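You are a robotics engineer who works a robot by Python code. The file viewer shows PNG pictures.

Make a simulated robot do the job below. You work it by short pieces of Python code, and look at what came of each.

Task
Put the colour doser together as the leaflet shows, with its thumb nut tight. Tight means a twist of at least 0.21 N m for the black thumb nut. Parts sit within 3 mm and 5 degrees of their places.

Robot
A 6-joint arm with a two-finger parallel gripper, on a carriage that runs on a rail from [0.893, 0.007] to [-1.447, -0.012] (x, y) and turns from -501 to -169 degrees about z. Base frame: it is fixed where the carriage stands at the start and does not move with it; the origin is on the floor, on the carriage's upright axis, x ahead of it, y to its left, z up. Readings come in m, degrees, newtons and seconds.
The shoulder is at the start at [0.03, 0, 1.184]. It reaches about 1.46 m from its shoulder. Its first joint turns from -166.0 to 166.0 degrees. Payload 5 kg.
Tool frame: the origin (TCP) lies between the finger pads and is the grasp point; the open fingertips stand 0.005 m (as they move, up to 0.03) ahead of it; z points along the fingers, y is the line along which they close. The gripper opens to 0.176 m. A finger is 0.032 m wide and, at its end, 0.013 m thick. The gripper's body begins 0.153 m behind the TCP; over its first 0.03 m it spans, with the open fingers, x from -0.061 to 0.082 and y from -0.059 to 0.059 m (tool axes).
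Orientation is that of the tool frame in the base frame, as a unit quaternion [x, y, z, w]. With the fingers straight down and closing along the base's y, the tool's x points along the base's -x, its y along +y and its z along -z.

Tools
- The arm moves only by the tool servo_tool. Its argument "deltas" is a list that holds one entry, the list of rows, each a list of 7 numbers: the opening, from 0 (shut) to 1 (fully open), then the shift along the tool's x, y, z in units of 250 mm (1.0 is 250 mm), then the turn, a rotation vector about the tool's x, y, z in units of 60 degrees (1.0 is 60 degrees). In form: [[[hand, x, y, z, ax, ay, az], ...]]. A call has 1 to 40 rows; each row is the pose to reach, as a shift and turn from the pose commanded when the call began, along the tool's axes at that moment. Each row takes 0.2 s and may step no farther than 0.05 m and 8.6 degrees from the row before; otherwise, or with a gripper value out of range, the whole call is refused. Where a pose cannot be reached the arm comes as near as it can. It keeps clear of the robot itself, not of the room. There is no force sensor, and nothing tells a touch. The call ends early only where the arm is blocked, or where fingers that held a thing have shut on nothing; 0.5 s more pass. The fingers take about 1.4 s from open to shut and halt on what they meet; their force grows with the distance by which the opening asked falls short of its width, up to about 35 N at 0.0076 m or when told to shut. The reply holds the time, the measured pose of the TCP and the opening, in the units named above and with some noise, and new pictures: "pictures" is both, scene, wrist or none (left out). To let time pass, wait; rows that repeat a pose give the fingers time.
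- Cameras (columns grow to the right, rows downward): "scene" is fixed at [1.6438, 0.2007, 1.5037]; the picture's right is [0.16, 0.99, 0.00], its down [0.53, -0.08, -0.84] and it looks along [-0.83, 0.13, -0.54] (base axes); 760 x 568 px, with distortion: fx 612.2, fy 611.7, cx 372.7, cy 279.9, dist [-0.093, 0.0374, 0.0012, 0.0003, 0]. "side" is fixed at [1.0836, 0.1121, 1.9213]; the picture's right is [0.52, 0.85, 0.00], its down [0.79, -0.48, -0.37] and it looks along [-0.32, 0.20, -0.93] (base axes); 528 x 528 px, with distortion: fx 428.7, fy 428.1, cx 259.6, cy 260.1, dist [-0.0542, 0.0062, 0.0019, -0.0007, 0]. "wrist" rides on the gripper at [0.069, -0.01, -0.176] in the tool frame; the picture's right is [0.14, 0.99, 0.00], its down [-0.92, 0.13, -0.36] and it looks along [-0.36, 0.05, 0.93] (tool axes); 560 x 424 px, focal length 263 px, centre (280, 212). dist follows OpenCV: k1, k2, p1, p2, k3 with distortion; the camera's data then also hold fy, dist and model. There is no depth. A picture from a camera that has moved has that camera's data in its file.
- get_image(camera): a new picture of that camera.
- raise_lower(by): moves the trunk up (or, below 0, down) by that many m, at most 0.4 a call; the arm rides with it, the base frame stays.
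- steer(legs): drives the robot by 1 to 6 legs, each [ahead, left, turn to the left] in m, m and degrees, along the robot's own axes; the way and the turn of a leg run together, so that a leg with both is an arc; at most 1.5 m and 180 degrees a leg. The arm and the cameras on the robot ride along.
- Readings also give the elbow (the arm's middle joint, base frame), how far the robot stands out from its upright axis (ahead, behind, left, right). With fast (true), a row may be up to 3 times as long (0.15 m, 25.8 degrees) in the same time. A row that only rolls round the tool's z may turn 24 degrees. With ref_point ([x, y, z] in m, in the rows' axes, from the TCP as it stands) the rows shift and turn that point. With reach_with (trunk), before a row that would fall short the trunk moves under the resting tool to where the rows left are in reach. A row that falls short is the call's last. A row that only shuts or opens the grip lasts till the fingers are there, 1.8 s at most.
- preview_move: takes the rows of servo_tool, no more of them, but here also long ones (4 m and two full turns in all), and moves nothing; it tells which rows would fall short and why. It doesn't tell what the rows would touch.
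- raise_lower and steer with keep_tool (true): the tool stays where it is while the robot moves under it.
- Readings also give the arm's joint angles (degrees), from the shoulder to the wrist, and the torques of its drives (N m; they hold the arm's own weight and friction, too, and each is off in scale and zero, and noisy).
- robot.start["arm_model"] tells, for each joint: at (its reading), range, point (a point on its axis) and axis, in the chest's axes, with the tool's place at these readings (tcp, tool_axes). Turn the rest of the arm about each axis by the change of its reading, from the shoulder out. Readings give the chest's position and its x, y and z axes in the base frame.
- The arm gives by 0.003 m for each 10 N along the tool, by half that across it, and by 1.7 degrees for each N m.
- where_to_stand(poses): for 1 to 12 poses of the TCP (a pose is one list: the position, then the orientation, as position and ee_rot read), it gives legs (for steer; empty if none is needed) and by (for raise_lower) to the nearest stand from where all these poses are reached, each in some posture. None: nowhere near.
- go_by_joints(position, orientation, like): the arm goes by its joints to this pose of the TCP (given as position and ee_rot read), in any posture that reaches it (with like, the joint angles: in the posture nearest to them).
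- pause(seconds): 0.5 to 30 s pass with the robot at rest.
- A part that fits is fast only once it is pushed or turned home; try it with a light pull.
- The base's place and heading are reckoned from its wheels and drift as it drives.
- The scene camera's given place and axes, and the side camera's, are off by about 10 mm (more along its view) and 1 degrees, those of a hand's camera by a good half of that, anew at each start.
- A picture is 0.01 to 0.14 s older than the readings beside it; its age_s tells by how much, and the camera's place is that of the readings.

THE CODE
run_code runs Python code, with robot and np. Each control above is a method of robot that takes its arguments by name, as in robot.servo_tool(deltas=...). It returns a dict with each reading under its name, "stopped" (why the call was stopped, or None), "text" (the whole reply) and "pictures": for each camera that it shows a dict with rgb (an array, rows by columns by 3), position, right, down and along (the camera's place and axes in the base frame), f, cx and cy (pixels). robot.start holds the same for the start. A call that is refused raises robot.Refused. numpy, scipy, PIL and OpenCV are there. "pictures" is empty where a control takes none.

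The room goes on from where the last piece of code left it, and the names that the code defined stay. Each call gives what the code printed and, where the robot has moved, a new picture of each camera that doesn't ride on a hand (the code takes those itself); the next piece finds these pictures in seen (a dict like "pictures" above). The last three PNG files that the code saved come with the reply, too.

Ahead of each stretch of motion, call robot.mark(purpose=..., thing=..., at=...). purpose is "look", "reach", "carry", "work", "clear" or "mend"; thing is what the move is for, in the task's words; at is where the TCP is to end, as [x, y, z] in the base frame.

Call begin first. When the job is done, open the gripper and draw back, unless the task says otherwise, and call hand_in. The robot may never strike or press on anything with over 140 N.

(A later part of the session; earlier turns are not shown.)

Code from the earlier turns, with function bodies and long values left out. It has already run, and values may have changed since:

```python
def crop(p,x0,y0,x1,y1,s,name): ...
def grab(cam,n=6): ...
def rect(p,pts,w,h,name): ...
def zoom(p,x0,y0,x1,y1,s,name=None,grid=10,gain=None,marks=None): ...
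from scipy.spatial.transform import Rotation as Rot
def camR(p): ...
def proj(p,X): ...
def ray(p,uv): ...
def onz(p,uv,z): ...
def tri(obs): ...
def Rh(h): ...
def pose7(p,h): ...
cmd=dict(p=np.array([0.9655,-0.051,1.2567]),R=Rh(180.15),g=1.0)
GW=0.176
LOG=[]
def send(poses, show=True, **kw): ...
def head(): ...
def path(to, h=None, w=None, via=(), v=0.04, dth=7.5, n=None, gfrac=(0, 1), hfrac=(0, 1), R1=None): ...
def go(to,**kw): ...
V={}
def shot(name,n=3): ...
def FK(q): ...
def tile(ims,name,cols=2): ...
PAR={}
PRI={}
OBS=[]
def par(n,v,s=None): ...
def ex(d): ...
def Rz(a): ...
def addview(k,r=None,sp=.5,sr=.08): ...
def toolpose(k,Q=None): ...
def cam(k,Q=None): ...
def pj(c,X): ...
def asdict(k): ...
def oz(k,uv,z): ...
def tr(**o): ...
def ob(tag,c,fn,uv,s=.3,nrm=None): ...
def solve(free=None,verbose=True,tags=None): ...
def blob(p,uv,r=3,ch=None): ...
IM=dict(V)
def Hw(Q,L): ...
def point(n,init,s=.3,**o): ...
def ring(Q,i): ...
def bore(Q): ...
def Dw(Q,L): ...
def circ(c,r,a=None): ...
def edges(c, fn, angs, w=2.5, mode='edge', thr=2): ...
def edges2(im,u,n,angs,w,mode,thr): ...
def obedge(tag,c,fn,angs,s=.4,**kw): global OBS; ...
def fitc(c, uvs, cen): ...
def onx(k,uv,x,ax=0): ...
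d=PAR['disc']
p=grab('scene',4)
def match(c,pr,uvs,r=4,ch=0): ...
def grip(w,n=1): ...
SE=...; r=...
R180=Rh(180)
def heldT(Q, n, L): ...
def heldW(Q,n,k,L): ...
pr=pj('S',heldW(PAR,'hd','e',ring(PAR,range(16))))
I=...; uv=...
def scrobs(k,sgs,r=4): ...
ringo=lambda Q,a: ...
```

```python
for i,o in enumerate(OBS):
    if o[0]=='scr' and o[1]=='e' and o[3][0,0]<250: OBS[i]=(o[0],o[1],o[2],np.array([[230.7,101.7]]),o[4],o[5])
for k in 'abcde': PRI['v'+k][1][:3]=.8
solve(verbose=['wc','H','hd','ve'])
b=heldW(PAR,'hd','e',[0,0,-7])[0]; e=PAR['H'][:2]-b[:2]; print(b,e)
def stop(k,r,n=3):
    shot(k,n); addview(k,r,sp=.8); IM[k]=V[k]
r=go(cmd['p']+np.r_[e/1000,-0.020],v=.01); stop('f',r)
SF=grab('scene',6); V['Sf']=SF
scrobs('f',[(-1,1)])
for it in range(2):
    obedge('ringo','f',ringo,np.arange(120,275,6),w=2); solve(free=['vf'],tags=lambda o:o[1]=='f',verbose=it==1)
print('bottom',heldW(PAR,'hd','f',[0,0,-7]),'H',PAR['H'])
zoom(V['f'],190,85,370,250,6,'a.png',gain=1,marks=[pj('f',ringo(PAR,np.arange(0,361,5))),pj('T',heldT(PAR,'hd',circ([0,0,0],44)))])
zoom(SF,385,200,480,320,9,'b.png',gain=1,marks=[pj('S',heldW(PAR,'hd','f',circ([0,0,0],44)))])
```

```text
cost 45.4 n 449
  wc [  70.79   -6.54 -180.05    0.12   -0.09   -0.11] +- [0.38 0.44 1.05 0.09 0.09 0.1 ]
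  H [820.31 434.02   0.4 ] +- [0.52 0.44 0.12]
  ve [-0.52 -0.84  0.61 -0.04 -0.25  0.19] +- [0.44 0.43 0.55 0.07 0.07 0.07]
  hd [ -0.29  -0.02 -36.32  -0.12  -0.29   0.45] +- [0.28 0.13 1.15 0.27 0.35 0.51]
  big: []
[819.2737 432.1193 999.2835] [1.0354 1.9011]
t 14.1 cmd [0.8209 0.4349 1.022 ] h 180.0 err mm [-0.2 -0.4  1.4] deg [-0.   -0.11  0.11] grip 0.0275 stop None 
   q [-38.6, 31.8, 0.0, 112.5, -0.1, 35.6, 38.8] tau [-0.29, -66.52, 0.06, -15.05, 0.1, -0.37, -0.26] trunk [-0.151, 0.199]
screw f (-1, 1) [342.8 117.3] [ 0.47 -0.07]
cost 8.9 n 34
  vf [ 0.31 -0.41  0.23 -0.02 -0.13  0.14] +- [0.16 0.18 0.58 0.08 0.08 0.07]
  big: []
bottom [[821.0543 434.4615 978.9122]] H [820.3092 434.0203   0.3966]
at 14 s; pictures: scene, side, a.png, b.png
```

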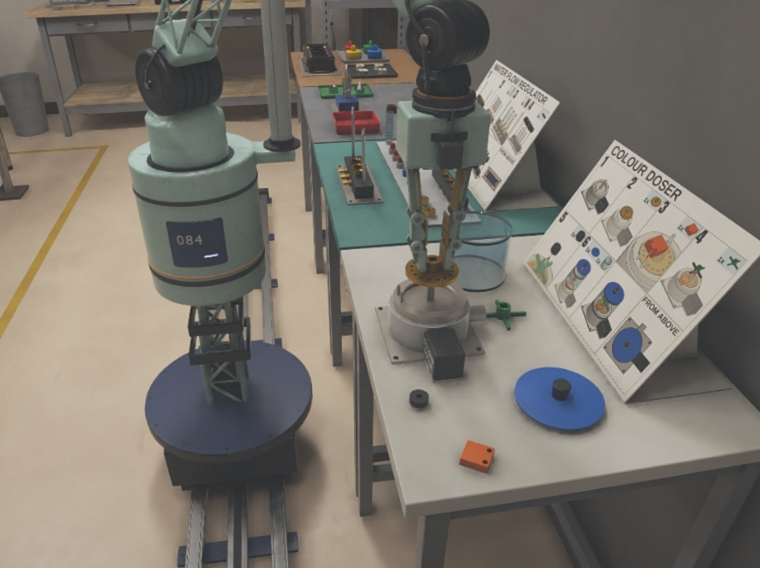

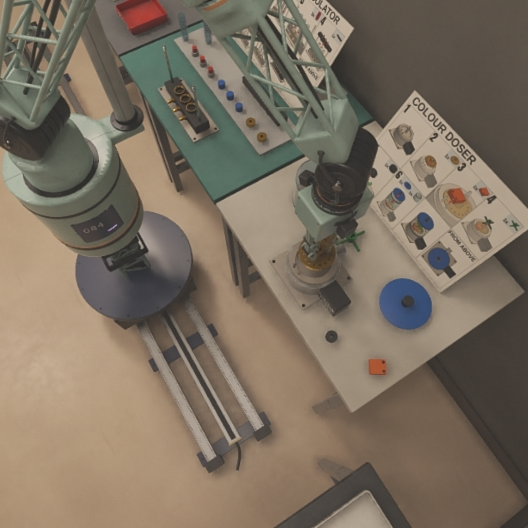

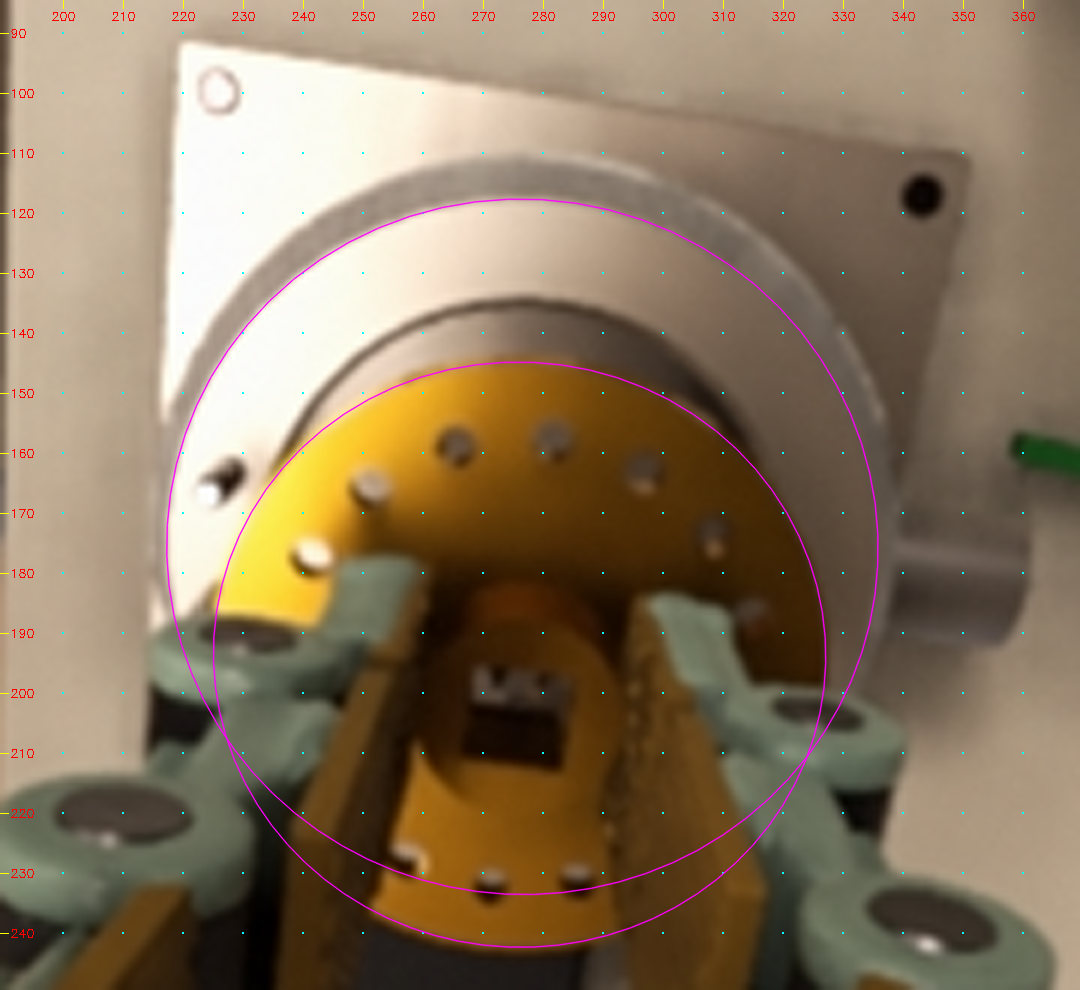

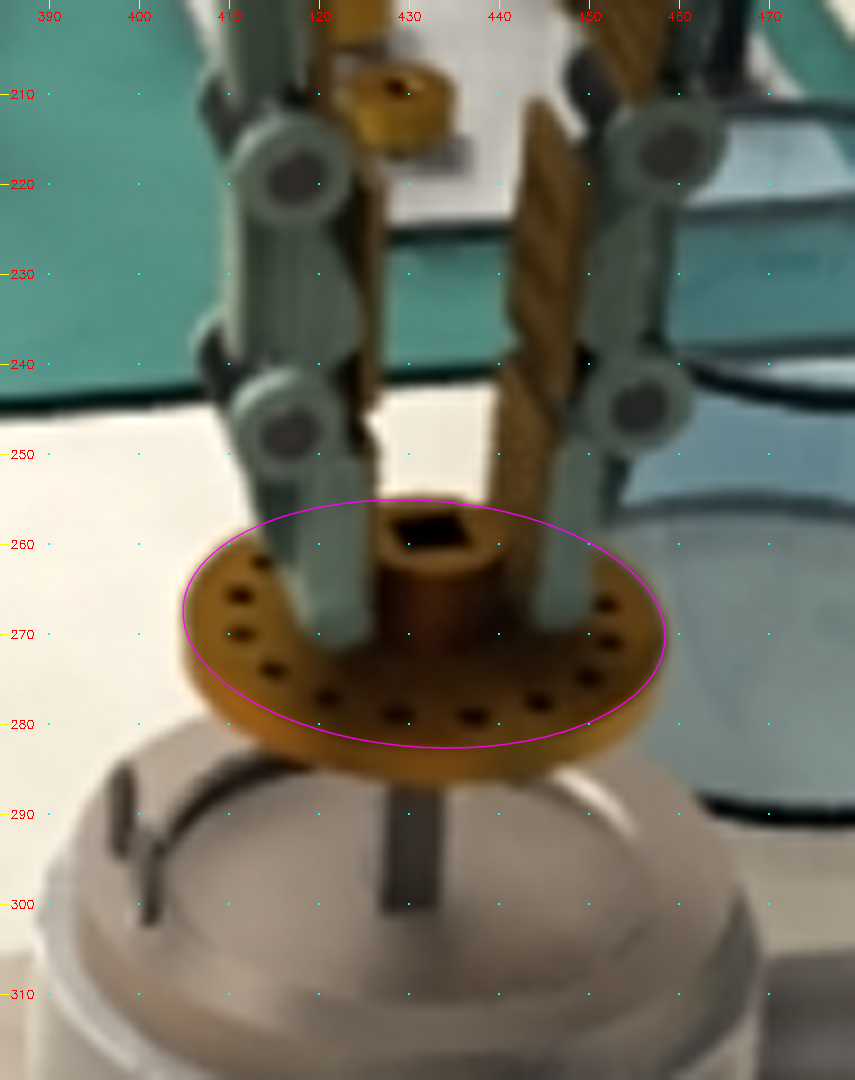

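```python
def locate(k,angs,sgs=(),w=2.5,pr=True):
    PRI['v'+k][1][2]=3
    scrobs(k,sgs)
    for it in range(3):
        obedge('ringo',k,ringo,angs,w=w if it==0 else 1.5); solve(free=['v'+k],tags=lambda o:o[1]==k,verbose=(it==2 and pr))
r=go(cmd['p']+[-.0006,-.00035,-0.012],v=.004); stop('g',r)
locate('g',np.arange(110,275,6),[(-1,1)])
print('bottom',heldW(PAR,'hd','g',[0,0,-7]),'H',PAR['H'])
zoom(V['g'],190,85,370,250,6,'a.png',gain=1,marks=[pj('g',ringo(PAR,np.arange(0,361,5))),pj('T',heldT(PAR,'hd',circ([0,0,0],44)))])
```

```text
t 15.1 cmd [0.8203 0.4346 1.01  ] h 180.0 err mm [0.8 0.2 0.2] deg [-0.   -0.11  0.11] grip 0.0275 stop None 
   q [-38.6, 32.7, 0.0, 113.1, 0.0, 34.1, 38.7] tau [-0.44, -68.44, -1.59, -15.24, -0.06, -0.34, -0.14] trunk [-0.151, 0.199]
screw g (-1, 1) [345.3 118.3] [ 0.56 -0.11]
cost 9.5 n 34
  vg [ 0.45 -0.05 -1.72 -0.01 -0.1   0.19] +- [0.14 0.17 0.71 0.08 0.08 0.07]
  big: []
bottom [[820.5633 434.4857 964.9556]] H [820.3092 434.0203   0.3966]
at 15 s; pictures: scene, side, a.png
```

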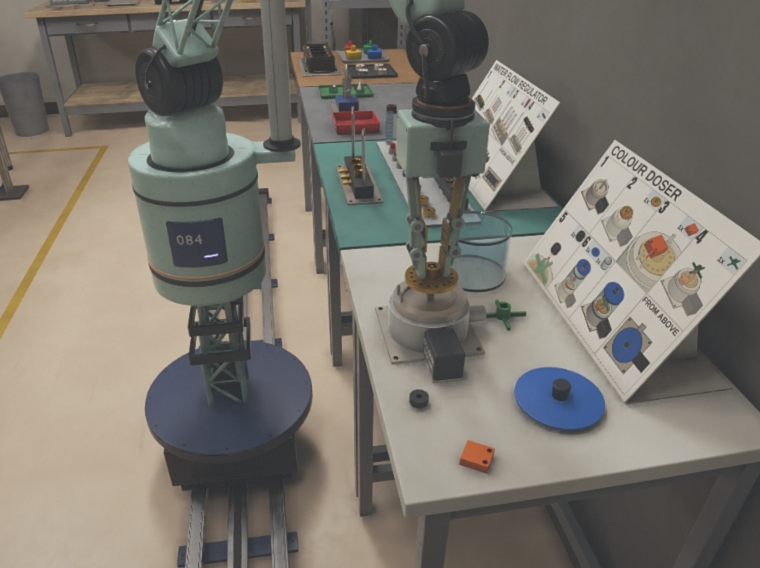

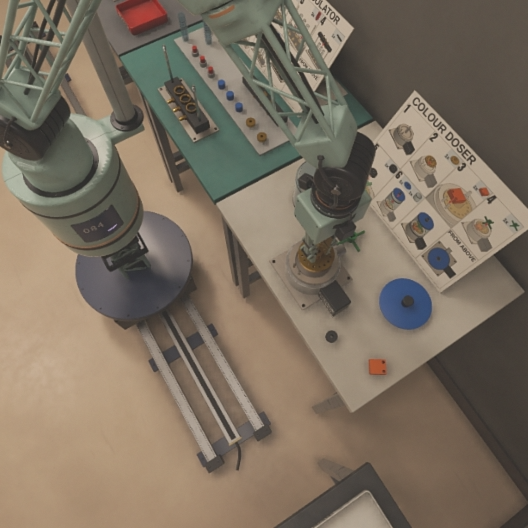

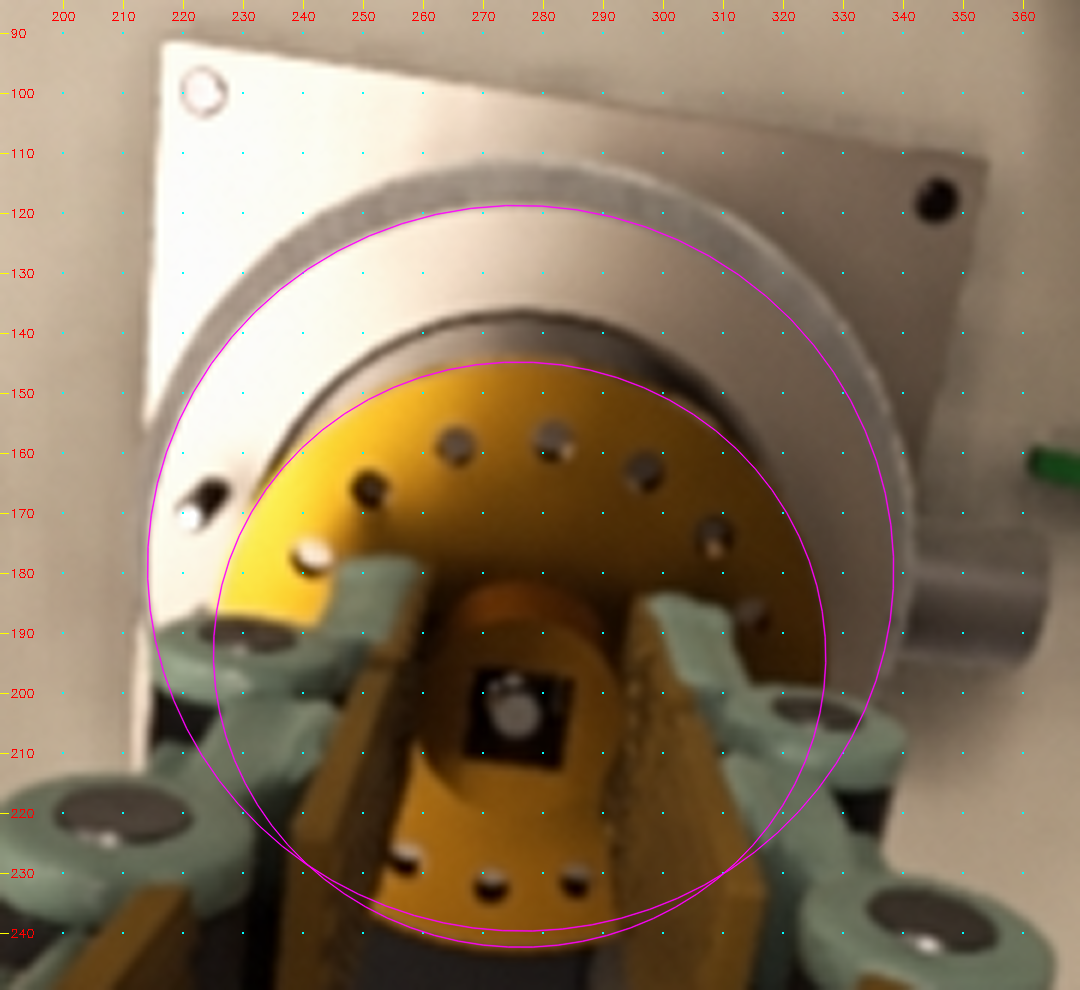

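```python
ob('tip','g',lambda Q:Hw(Q,[0,0,Q['tipz'][0]]),(275.3,203.7),.3)
ob('scr','g',lambda Q:Hw(Q,[-Q['hs'][0],-Q['hs'][0],Q['hs'][1]]),(223.4,99.7),.3)
ob('scr','f',lambda Q:Hw(Q,[-Q['hs'][0],-Q['hs'][0],Q['hs'][1]]),(225.9,99.6),.3)
r=go([.8203,.4343,.9665],v=.009); stop('h',r)
locate('h',np.arange(110,275,6),[(-1,1)])
print('bottom',heldW(PAR,'hd','h',[0,0,-7]),'H',PAR['H'],PAR['ringo'])
zoom(V['h'],180,85,380,270,6,'a.png',gain=1,marks=[pj('h',ringo(PAR,np.arange(0,361,5))),pj('T',heldT(PAR,'hd',circ([0,0,0],44)))])
p=grab('scene',6);zoom(p,380,225,480,335,9,'b.png',gain=1)
```

```text
t 16.7 cmd [0.8203 0.4343 0.9665] h 180.0 err mm [-0.9  1.3  2. ] deg [0. 0. 0.] grip 0.0275 stop None 
   q [-38.6, 35.7, 0.0, 114.0, -0.1, 30.3, 38.8] tau [0.5, -63.07, -0.12, -11.6, 0.13, -0.36, -0.16] trunk [-0.151, 0.199]
screw h (-1, 1) [355.2 119.8] [-1.12  1.12]
cost 17.3 n 35
  vh [0.58 0.2  1.26 0.02 0.05 0.04] +- [0.1  0.12 0.56 0.08 0.08 0.08]
  big: [('scr', 'h', 1.27)]
bottom [[820.5888 434.4825 924.4398]] H [820.3092 434.0203   0.3966] [ 62.2151 932.3661]
at 17 s; pictures: scene, side, a.png, b.png
```

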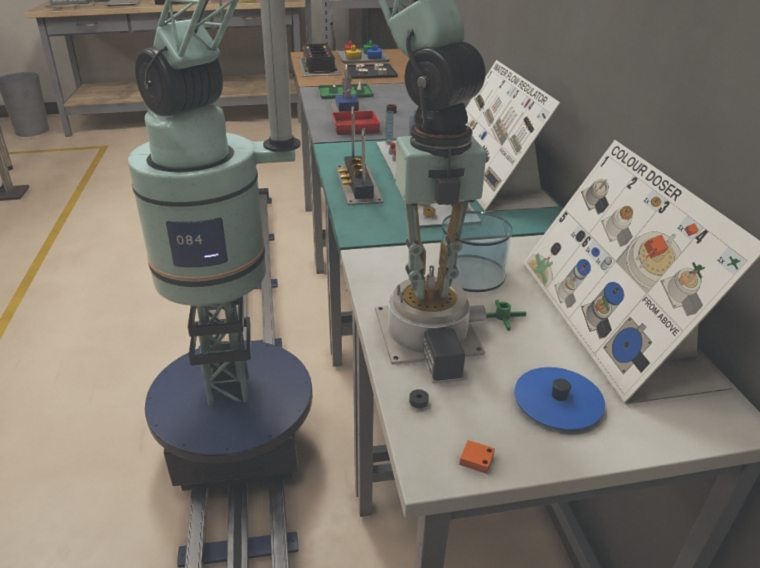

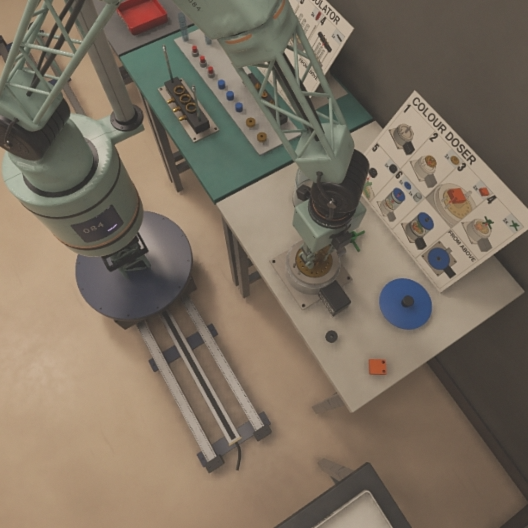

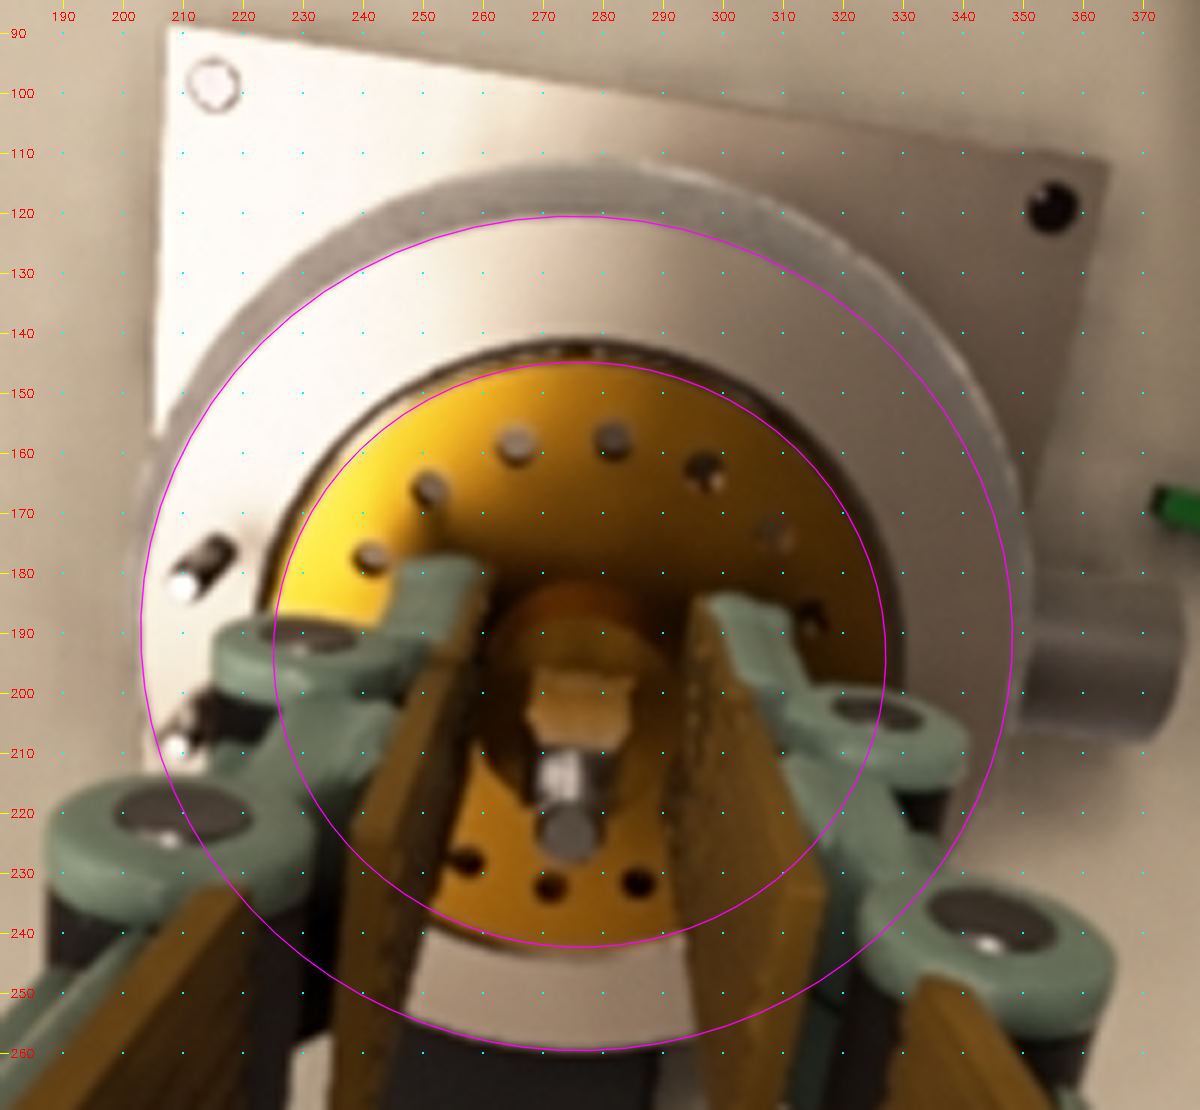

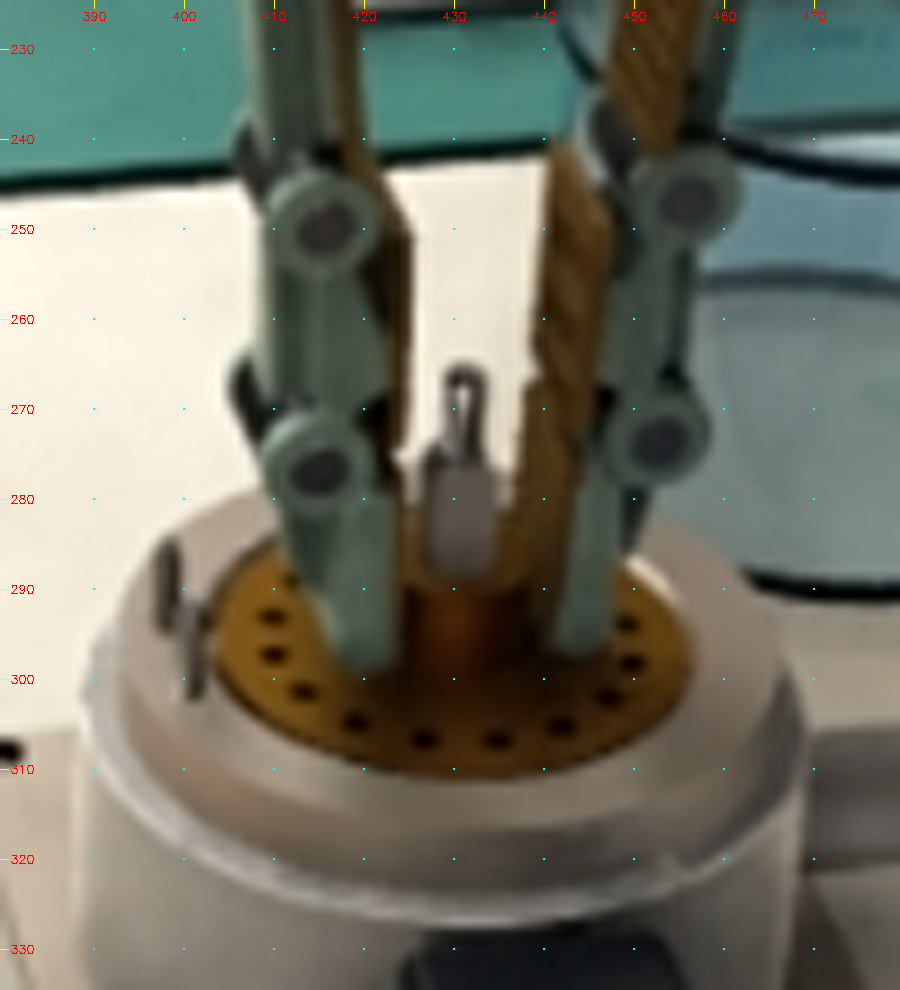

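```python
OBS=[o for o in OBS if not(o[0]=='scr' and o[1]=='h')]
ob('scr','h',lambda Q:Hw(Q,[-Q['hs'][0],-Q['hs'][0],Q['hs'][1]]),(215.1,98.7),.3)
ob('scr','h',lambda Q:Hw(Q,[-Q['hs'][0],Q['hs'][0],Q['hs'][1]]),(354.8,119.2),.3)
ob('tip','h',lambda Q:Hw(Q,[0,0,Q['tipz'][0]]),(274.2,223.7),.3)
obedge('ringo','h',ringo,np.r_[110:275:6,-20:20:4],w=1.5)
solve(verbose=['wc','H','hd','vh','vg','tipz','ringo','oh1','oh2','nut','ghub','disc','fz','hs'])
z=(PAR['oh1'][2]+PAR['oh2'][2])/2
m=(PAR['oh1']+PAR['oh2'])/2; t=PAR['oh2']-PAR['oh1']; ang=np.degrees(np.arctan2(t[1],t[0]))+90; print(m,ang,np.linalg.norm(t))
for c,uv in dict(S=[(467.3,439.6),(494.5,447.5),(488,466.8),(459.8,457.6)],D=[(368,358.6),(385,358.8),(386,374),(368.8,374)],a=[(324.5,277.2),(338.2,287.3),(326.2,298.4),(313,288.3)]).items():
    print(c,((oz(c,np.array(uv),z)-m)@Rz(ang)).round(1).tolist())
```

```text
cost 71.6 n 572
  wc [  70.75   -6.56 -180.02    0.12   -0.08   -0.12] +- [0.35 0.33 1.05 0.07 0.08 0.09]
  H [820.1  434.06   0.36] +- [0.42 0.33 0.11]
  hs [ 71.05 863.68] +- [0.2 1.3]
  nut [995.51 378.31 873.45] +- [0.85 0.57 1.38]
  oh1 [1113.59  449.66  871.79] +- [1.14 0.74 1.42]
  oh2 [1132.04  437.54  872.13] +- [1.19 0.76 1.43]
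  ghub [798.26 579.58 881.89] +- [0.57 0.68 1.41]
  tipz [989.2] +- [1.21]
  disc [673.85 430.24 864.65 -12.84] +- [0.45 0.37 1.28 0.5 ]
  fz [ 5.03 24.82 28.93 31.61] +- [0.92 1.12 1.17 1.12]
  hd [ -0.3   -0.02 -36.27  -0.13  -0.29   0.46] +- [0.28 0.13 1.14 0.27 0.35 0.51]
  ringo [ 62.19 932.4 ] +- [0.18 1.19]
  vg [ 0.22 -0.05 -2.09  0.01 -0.12  0.18] +- [0.33 0.33 0.69 0.07 0.07 0.07]
  vh [ 0.41  0.23  1.09 -0.01  0.    0.02] +- [0.33 0.33 0.49 0.07 0.07 0.07]
  big: []
[1122.8154  443.5995  871.96  ] 56.681475226853344 22.082363823765533
S [[-32.3, 17.2, 0.0], [6.1, 18.5, 0.0], [6.9, -17.9, 0.0], [-32.1, -18.0, 0.0]]
D [[-36.2, 17.2, -0.0], [5.5, 18.0, -0.0], [5.6, -18.3, -0.0], [-36.1, -19.5, -0.0]]
a [[-33.8, 17.9, 0.0], [4.6, 19.1, 0.0], [6.1, -17.1, 0.0], [-32.3, -17.0, -0.0]]
at 17 s; pictures: none, as the robot has not moved
```

```python
robot.mark(purpose="clear",thing="brass dosing disc",at=[.8203,.4343,1.03])
r=send([(cmd['p'],cmd['R'],.044/GW)])
g=m[:2]-12*np.array([np.cos(np.radians(ang)),np.sin(np.radians(ang))])
robot.mark(purpose="reach",thing="orange block",at=[g[0]/1000,g[1]/1000,0.893])
P=path([g[0]/1000,g[1]/1000,.945],h=ang,w=.056,via=[[.8203,.4343,1.10],[.87,.4343,1.09],[1.116,.4336,1.04]],hfrac=(.17,.98),dth=8.3)
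print(len(P)); print([ (np.round(p[0]*1000).tolist(),round(np.degrees(np.arctan2(p[1][1,0],p[1][0,0])))) for p in P[:12]])
r=send(P); stop('i',r)
zoom(V['i'],0,0,560,424,2,'a.png',grid=50)
zoom(V['i'],235,140,325,230,11,'b.png',gain=1,marks=[pj('i',PAR['oh1']),pj('i',PAR['oh2'])])
```

```text
t 17.4 cmd [0.8203 0.4343 0.9665] h 180.0 err mm [ 0.  -0.1 -0.3] deg [-0.11  0.    0.  ] grip 0.0439 stop None 
   q [-38.6, 35.9, 0.0, 114.1, -0.1, 30.1, 38.8] tau [-1.36, -66.68, 0.25, -12.77, 0.25, -0.14, -0.07] trunk [-0.151, 0.199]
23
[([820.0, 434.0, 977.0], 180), ([821.0, 434.0, 989.0], 180), ([822.0, 434.0, 1003.0], 180), ([825.0, 434.0, 1019.0], 180), ([832.0, 434.0, 1035.0], 180), ([843.0, 434.0, 1050.0], 173), ([860.0, 434.0, 1060.0], 166), ([880.0, 434.0, 1065.0], 158), ([902.0, 434.0, 1066.0], 150), ([924.0, 434.0, 1064.0], 142), ([946.0, 434.0, 1061.0], 134), ([967.0, 434.0, 1055.0], 126)]
t 22.5 cmd [1.1162 0.4336 0.945 ] h 56.7 err mm [-1.  -0.2  1.1] deg [-0.16  0.05 -0.06] grip 0.0562 stop None 
   q [-27.2, 53.1, 0.0, 75.7, -0.1, 51.4, 150.9] tau [-0.52, -89.72, -0.29, -16.62, -0.11, -0.12, -0.14] trunk [-0.151, 0.199]
at 22 s; pictures: scene, side, a.png, b.png
```

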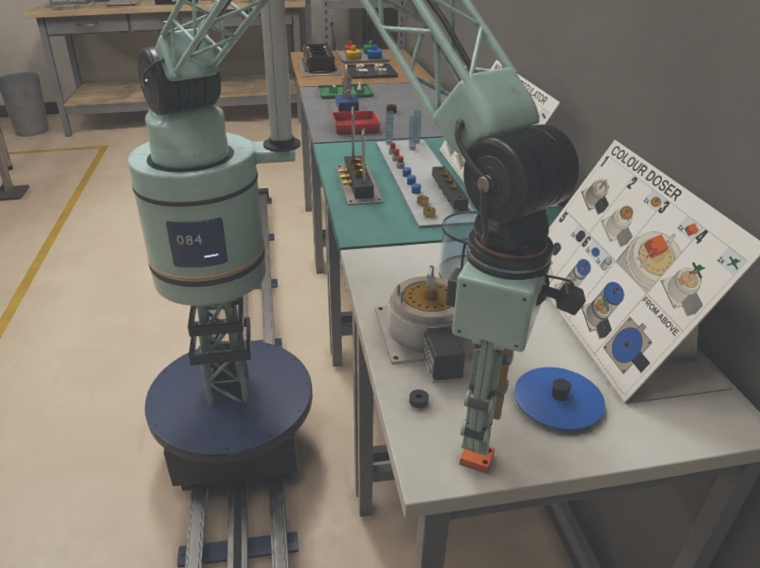

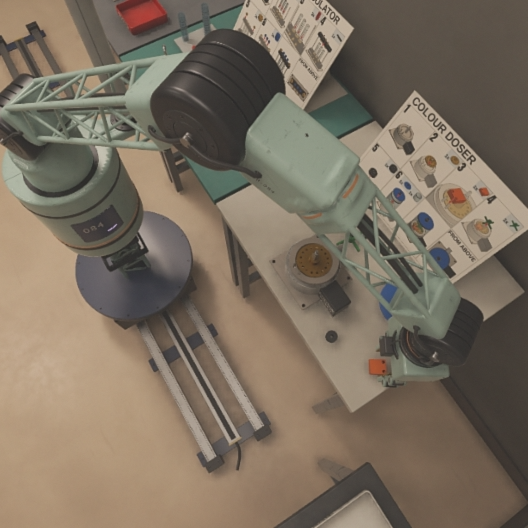

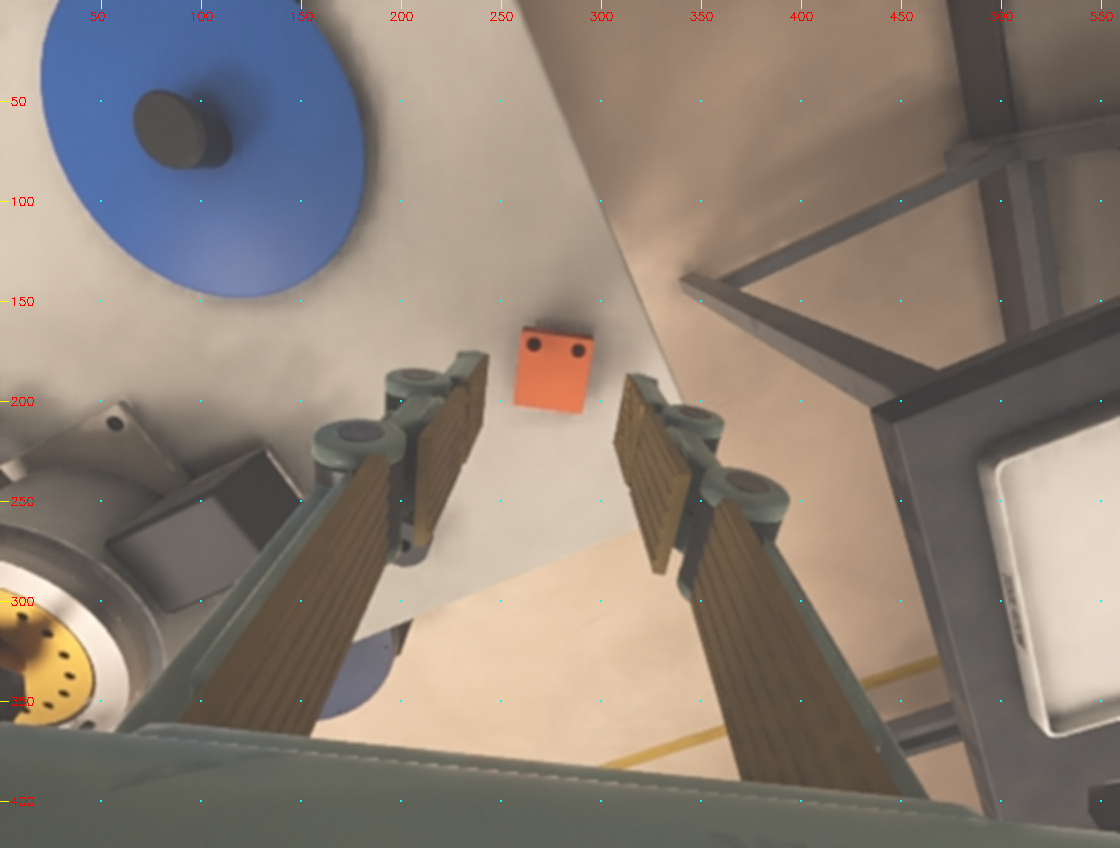

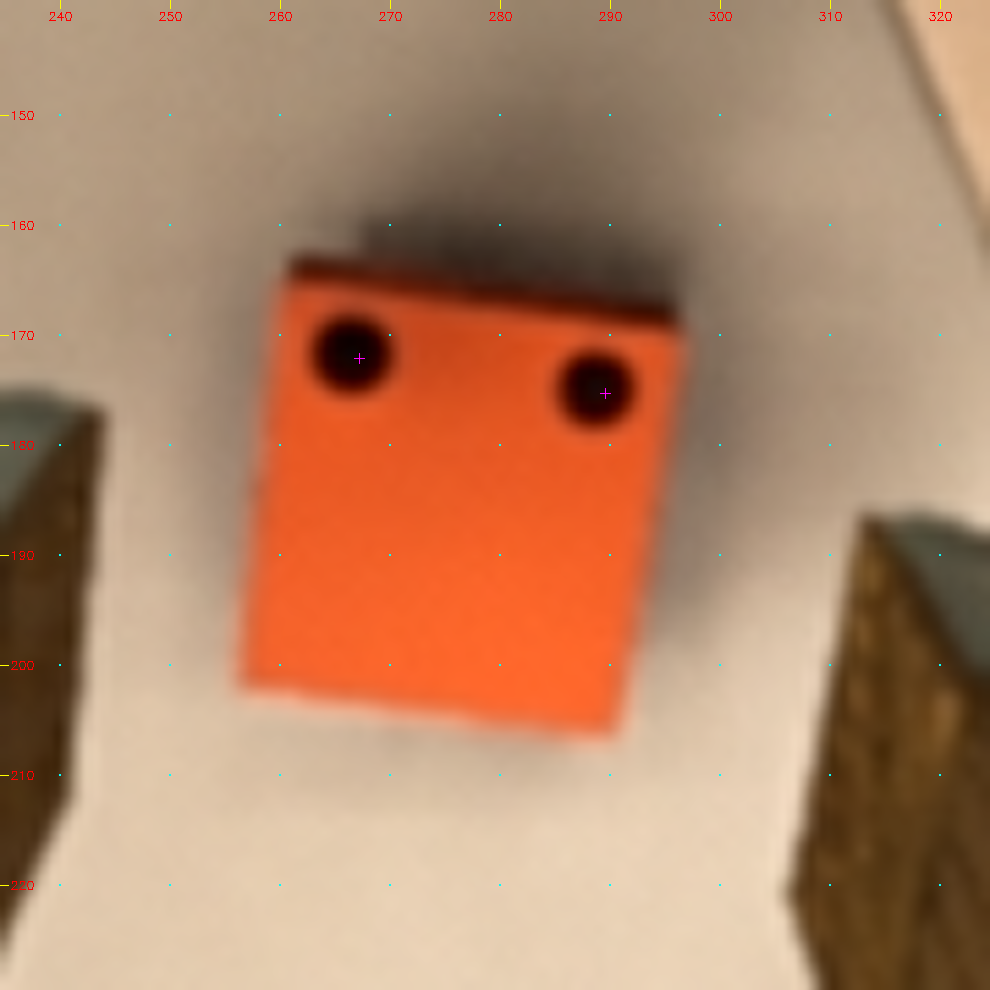

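```python
point('oh1',None,i=blob(V['i'],(266.4,171.7),5,0)); point('oh2',None,i=blob(V['i'],(288.6,175),5,0))
scrobs('i',[(1,1)],5)
point('knob',[1022,590,890],s=.5,S=(561.3,384.3),D=(408,300.3),i=(83.5,64.2))
solve(verbose=['wc','H','vi','oh1','oh2','knob','nut'])
z=(PAR['oh1'][2]+PAR['oh2'][2])/2
m=(PAR['oh1']+PAR['oh2'])/2; t=PAR['oh2']-PAR['oh1']; ang=np.degrees(np.arctan2(t[1],t[0]))+90; print(m,ang,np.linalg.norm(t))
cs=((oz('i',np.array([(260.1,165.1),(297,170),(290.5,206.8),(256,202.2)]),z)-m)@Rz(ang)); print(cs)
print('bottom corner',tr(S=(486.5,473),i=(296,167.3)))
g=m[:2]-12*np.array([np.cos(np.radians(ang)),np.sin(np.radians(ang))])-PAR['vi'][:2]*.5
r=go([g[0]/1000,g[1]/1000,.8935],h=ang,w=.048,v=.02)
r=grip(.024); stop('j',r)
zoom(V['j'],225,140,335,240,10,'a.png',gain=1,marks=[pj('j',PAR['oh1']),pj('j',PAR['oh2'])])
p=grab('scene',6);zoom(p,440,400,530,490,9,'b.png',gain=1)
```

```text
screw i (1, 1) [ 57.6 211.6] [-0.8 -0.2]
cost 72.3 n 590
  wc [  70.69   -6.62 -179.97    0.11   -0.08   -0.15] +- [0.34 0.31 1.04 0.07 0.07 0.08]
  H [820.02 434.13   0.39] +- [0.34 0.3  0.1 ]
  nut [995.37 378.52 873.53] +- [0.58 0.49 1.24]
  oh1 [1113.38  449.93  871.86] +- [0.66 0.55 1.26]
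  oh2 [1131.72  437.87  872.17] +- [0.68 0.57 1.27]
  vi [ 0.17 -0.36 -0.02 -0.21  0.15 -0.08] +- [0.67 0.55 0.58 0.08 0.08 0.07]
  knob [1024.41  591.14  891.22] +- [1.22 0.99 2.13]
  big: []
[1122.5497  443.8987  872.0153] 56.66279752473501 21.957210170094225
[[  5.6089  17.8781   0.    ]
 [  5.8827 -18.1721   0.    ]
 [-32.7137 -17.8284   0.    ]
 [-32.7181  17.7269   0.    ]]
bottom corner (array([1140.8718,  439.1356,  859.4018]), [array([-0.2, -0.1]), array([ 0.1, -0.3])])
t 23.9 cmd [1.1159 0.4341 0.8935] h 56.7 err mm [-2.4  0.8  0.3] deg [ 0.16 -0.05 -0.05] grip 0.0466 stop None 
   q [-27.2, 55.7, 0.0, 77.0, 0.0, 47.2, 150.9] tau [0.71, -90.42, 0.27, -15.65, 0.21, -0.28, 0.03] trunk [-0.151, 0.199]
t 24.5 cmd [1.1159 0.4341 0.8935] h 56.7 err mm [-2.4  0.9  0.5] deg [ 0.05 -0.1  -0.05] grip 0.0359 stop None 
   q [-27.2, 55.7, 0.0, 77.0, 0.0, 47.1, 151.0] tau [0.59, -88.92, -1.45, -16.88, 0.2, -0.24, -0.16] trunk [-0.151, 0.199]
at 25 s; pictures: scene, side, a.png, b.png
```

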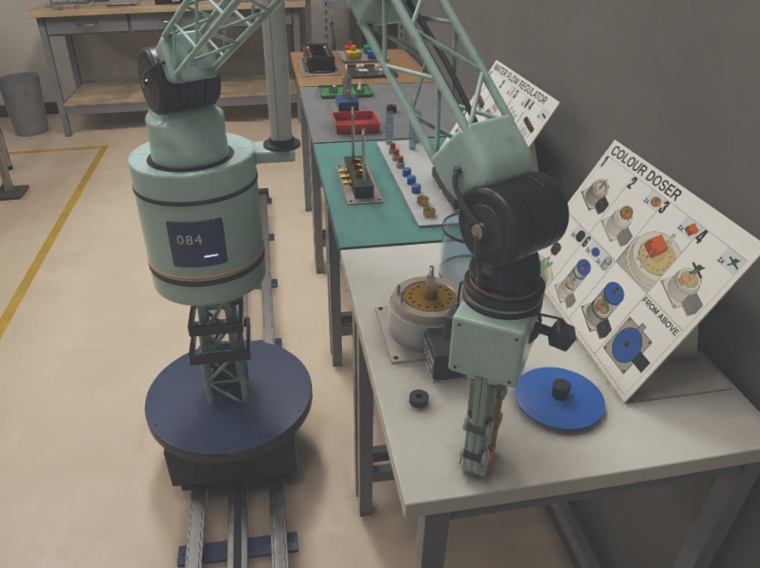

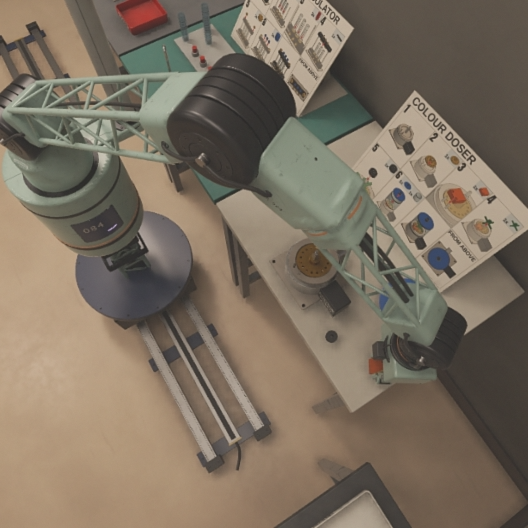

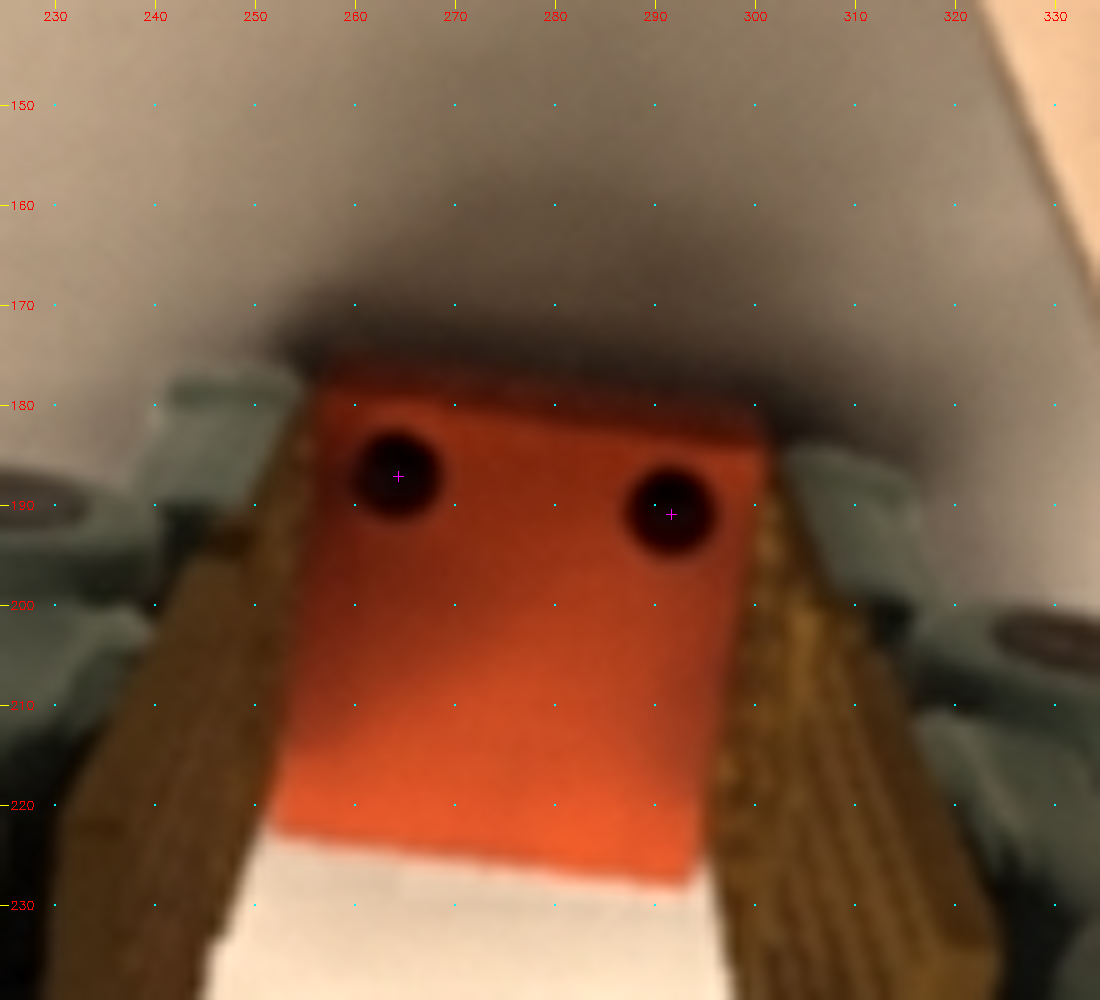

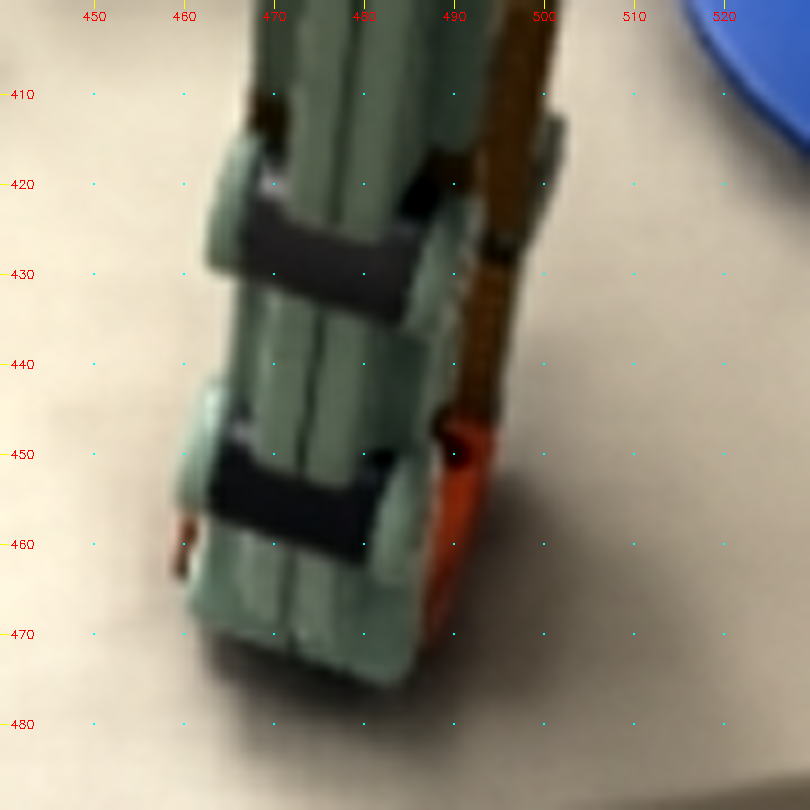

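```python
def mkrows(poses):
    rows=[]; prev=np.zeros(3)
    for p,R,g in poses:
        d=cmd['R'].T@(np.array(p)-cmd['p'])/0.25
        rv=np.degrees(Rot.from_matrix(cmd['R'].T@R).as_rotvec()); n=np.linalg.norm(rv)
        if n>1e-6: rv=min([rv+k*360*rv/n for k in(-1,0,1)],key=lambda a:np.linalg.norm(a-prev))
        prev=rv; rows.append([float(g)]+[float(a) for a in d]+[float(a)/60 for a in rv])
    return rows
def send(poses,show=True,**kw):
    r=robot.servo_tool(deltas=[mkrows(poses)],**kw)
    cmd.update(p=np.array(poses[-1][0],float),R=poses[-1][1],g=poses[-1][2])
    e=(np.array(r['position'])-cmd['p'])*1000
    er=np.degrees(Rot.from_matrix(Rot.from_quat(r['ee_rot']).as_matrix()@cmd['R'].T).as_rotvec())
    LOG.append((dict(cmd),r))
    if show: print('t',r['time'],'cmd',cmd['p'],'h %.1f'%head(),'err mm',e.round(1),'deg',er.round(2),'grip',r['grip_width'],'stop',r['stopped'],'\n   q',r['joint angles'],'tau',r['joint torques'],'trunk',r['trunk travel left (down, up)'])
    if r['stopped']: print(r['text'])
    return r
point('oh1',None,j=blob(V['j'],(264.2,186.9),6,0)); point('oh2',None,j=blob(V['j'],(291.6,190.7),6,0))
par('pin',[11,-52,951])
def pin(Q,s,top=True): return Hw(Q,[s*Q['pin'][0],Q['pin'][1],Q['pin'][2] if top else Q['ringo'][1]])
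for s,top,o in [(-1,0,dict(b=(246.3,203),a=(340.3,133.7),c=(215.8,319),S=(398,294),h=(215.8,176.6))),(1,0,dict(b=(244.8,219.5),a=(337,149.3),S=(401,301.5))),(-1,1,dict(a=(344.2,134.2),c=(211.8,332.5),S=(398.3,285))),(1,1,dict(a=(341,150.8),c=(210.2,349.5),S=(401.4,292.5)))]:
    for c,uv in o.items(): ob('pin',c,lambda Q,s=s,top=top:pin(Q,s,top),uv,.5)
solve(verbose=['pin','H','vj'])
pm=Hw(PAR,[0,PAR['pin'][1]+12,0])[0]; print(pm)
robot.mark(purpose="carry",thing="orange block onto its two pins",at=[pm[0]/1000,pm[1]/1000,0.967])
P=path([pm[0]/1000,pm[1]/1000,1.025],h=270.4,via=[[1.116,.434,1.03],[.96,.39,1.07],[.83,.385,1.075]],hfrac=(.05,.98),dth=8.4)
print(len(P)); pv=robot.preview_move(deltas=[mkrows(P)]); print(pv['text'])
```

```text
cost 78.6 n 628
  H [819.99 434.14   0.38] +- [0.32 0.29 0.09]
  vj [-0.07 -0.09  0.09  0.04 -0.09 -0.08] +- [0.53 0.49 0.77 0.08 0.08 0.08]
  pin [ 11.1  -51.75 950.41] +- [0.2  0.21 1.13]
  big: []
[820.2468 394.3945   0.    ]
35
every row is in reach
at 25 s; pictures: scene, side
```

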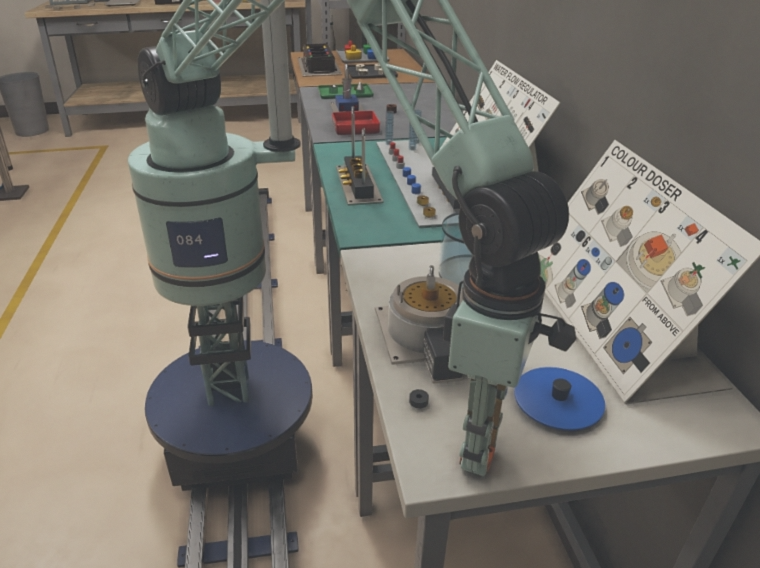

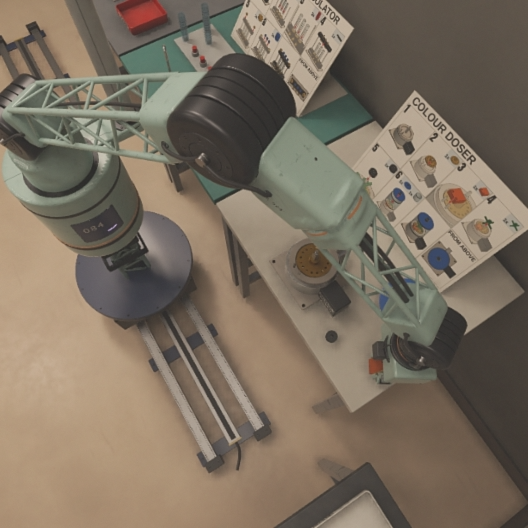

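```python
r=send(P); stop('k',r)
mk=[pj('k',ringo(PAR,np.arange(0,361,5)))]+[pj('k',pin(PAR,s,t)) for s in(-1,1) for t in (0,1)]
zoom(V['k'],0,0,560,424,2,'a.png',grid=50)
zoom(V['k'],200,115,360,275,7,'b.png',gain=1,marks=mk)
SK=grab('scene',6);zoom(SK,370,215,470,325,9,'c.png',gain=1)
```

```text
t 32.0 cmd [0.8202 0.3944 1.025 ] h 270.4 err mm [-1.7  1.2  0.3] deg [-0.24 -0.08 -0.08] grip 0.0359 stop None 
   q [-36.0, 30.3, 0.0, 115.6, -0.1, 34.2, -53.9] tau [-0.14, -61.37, -1.14, -13.47, 0.26, -0.41, -0.07] trunk [-0.151, 0.199]
at 32 s; pictures: scene, side, a.png, b.png, c.png
```

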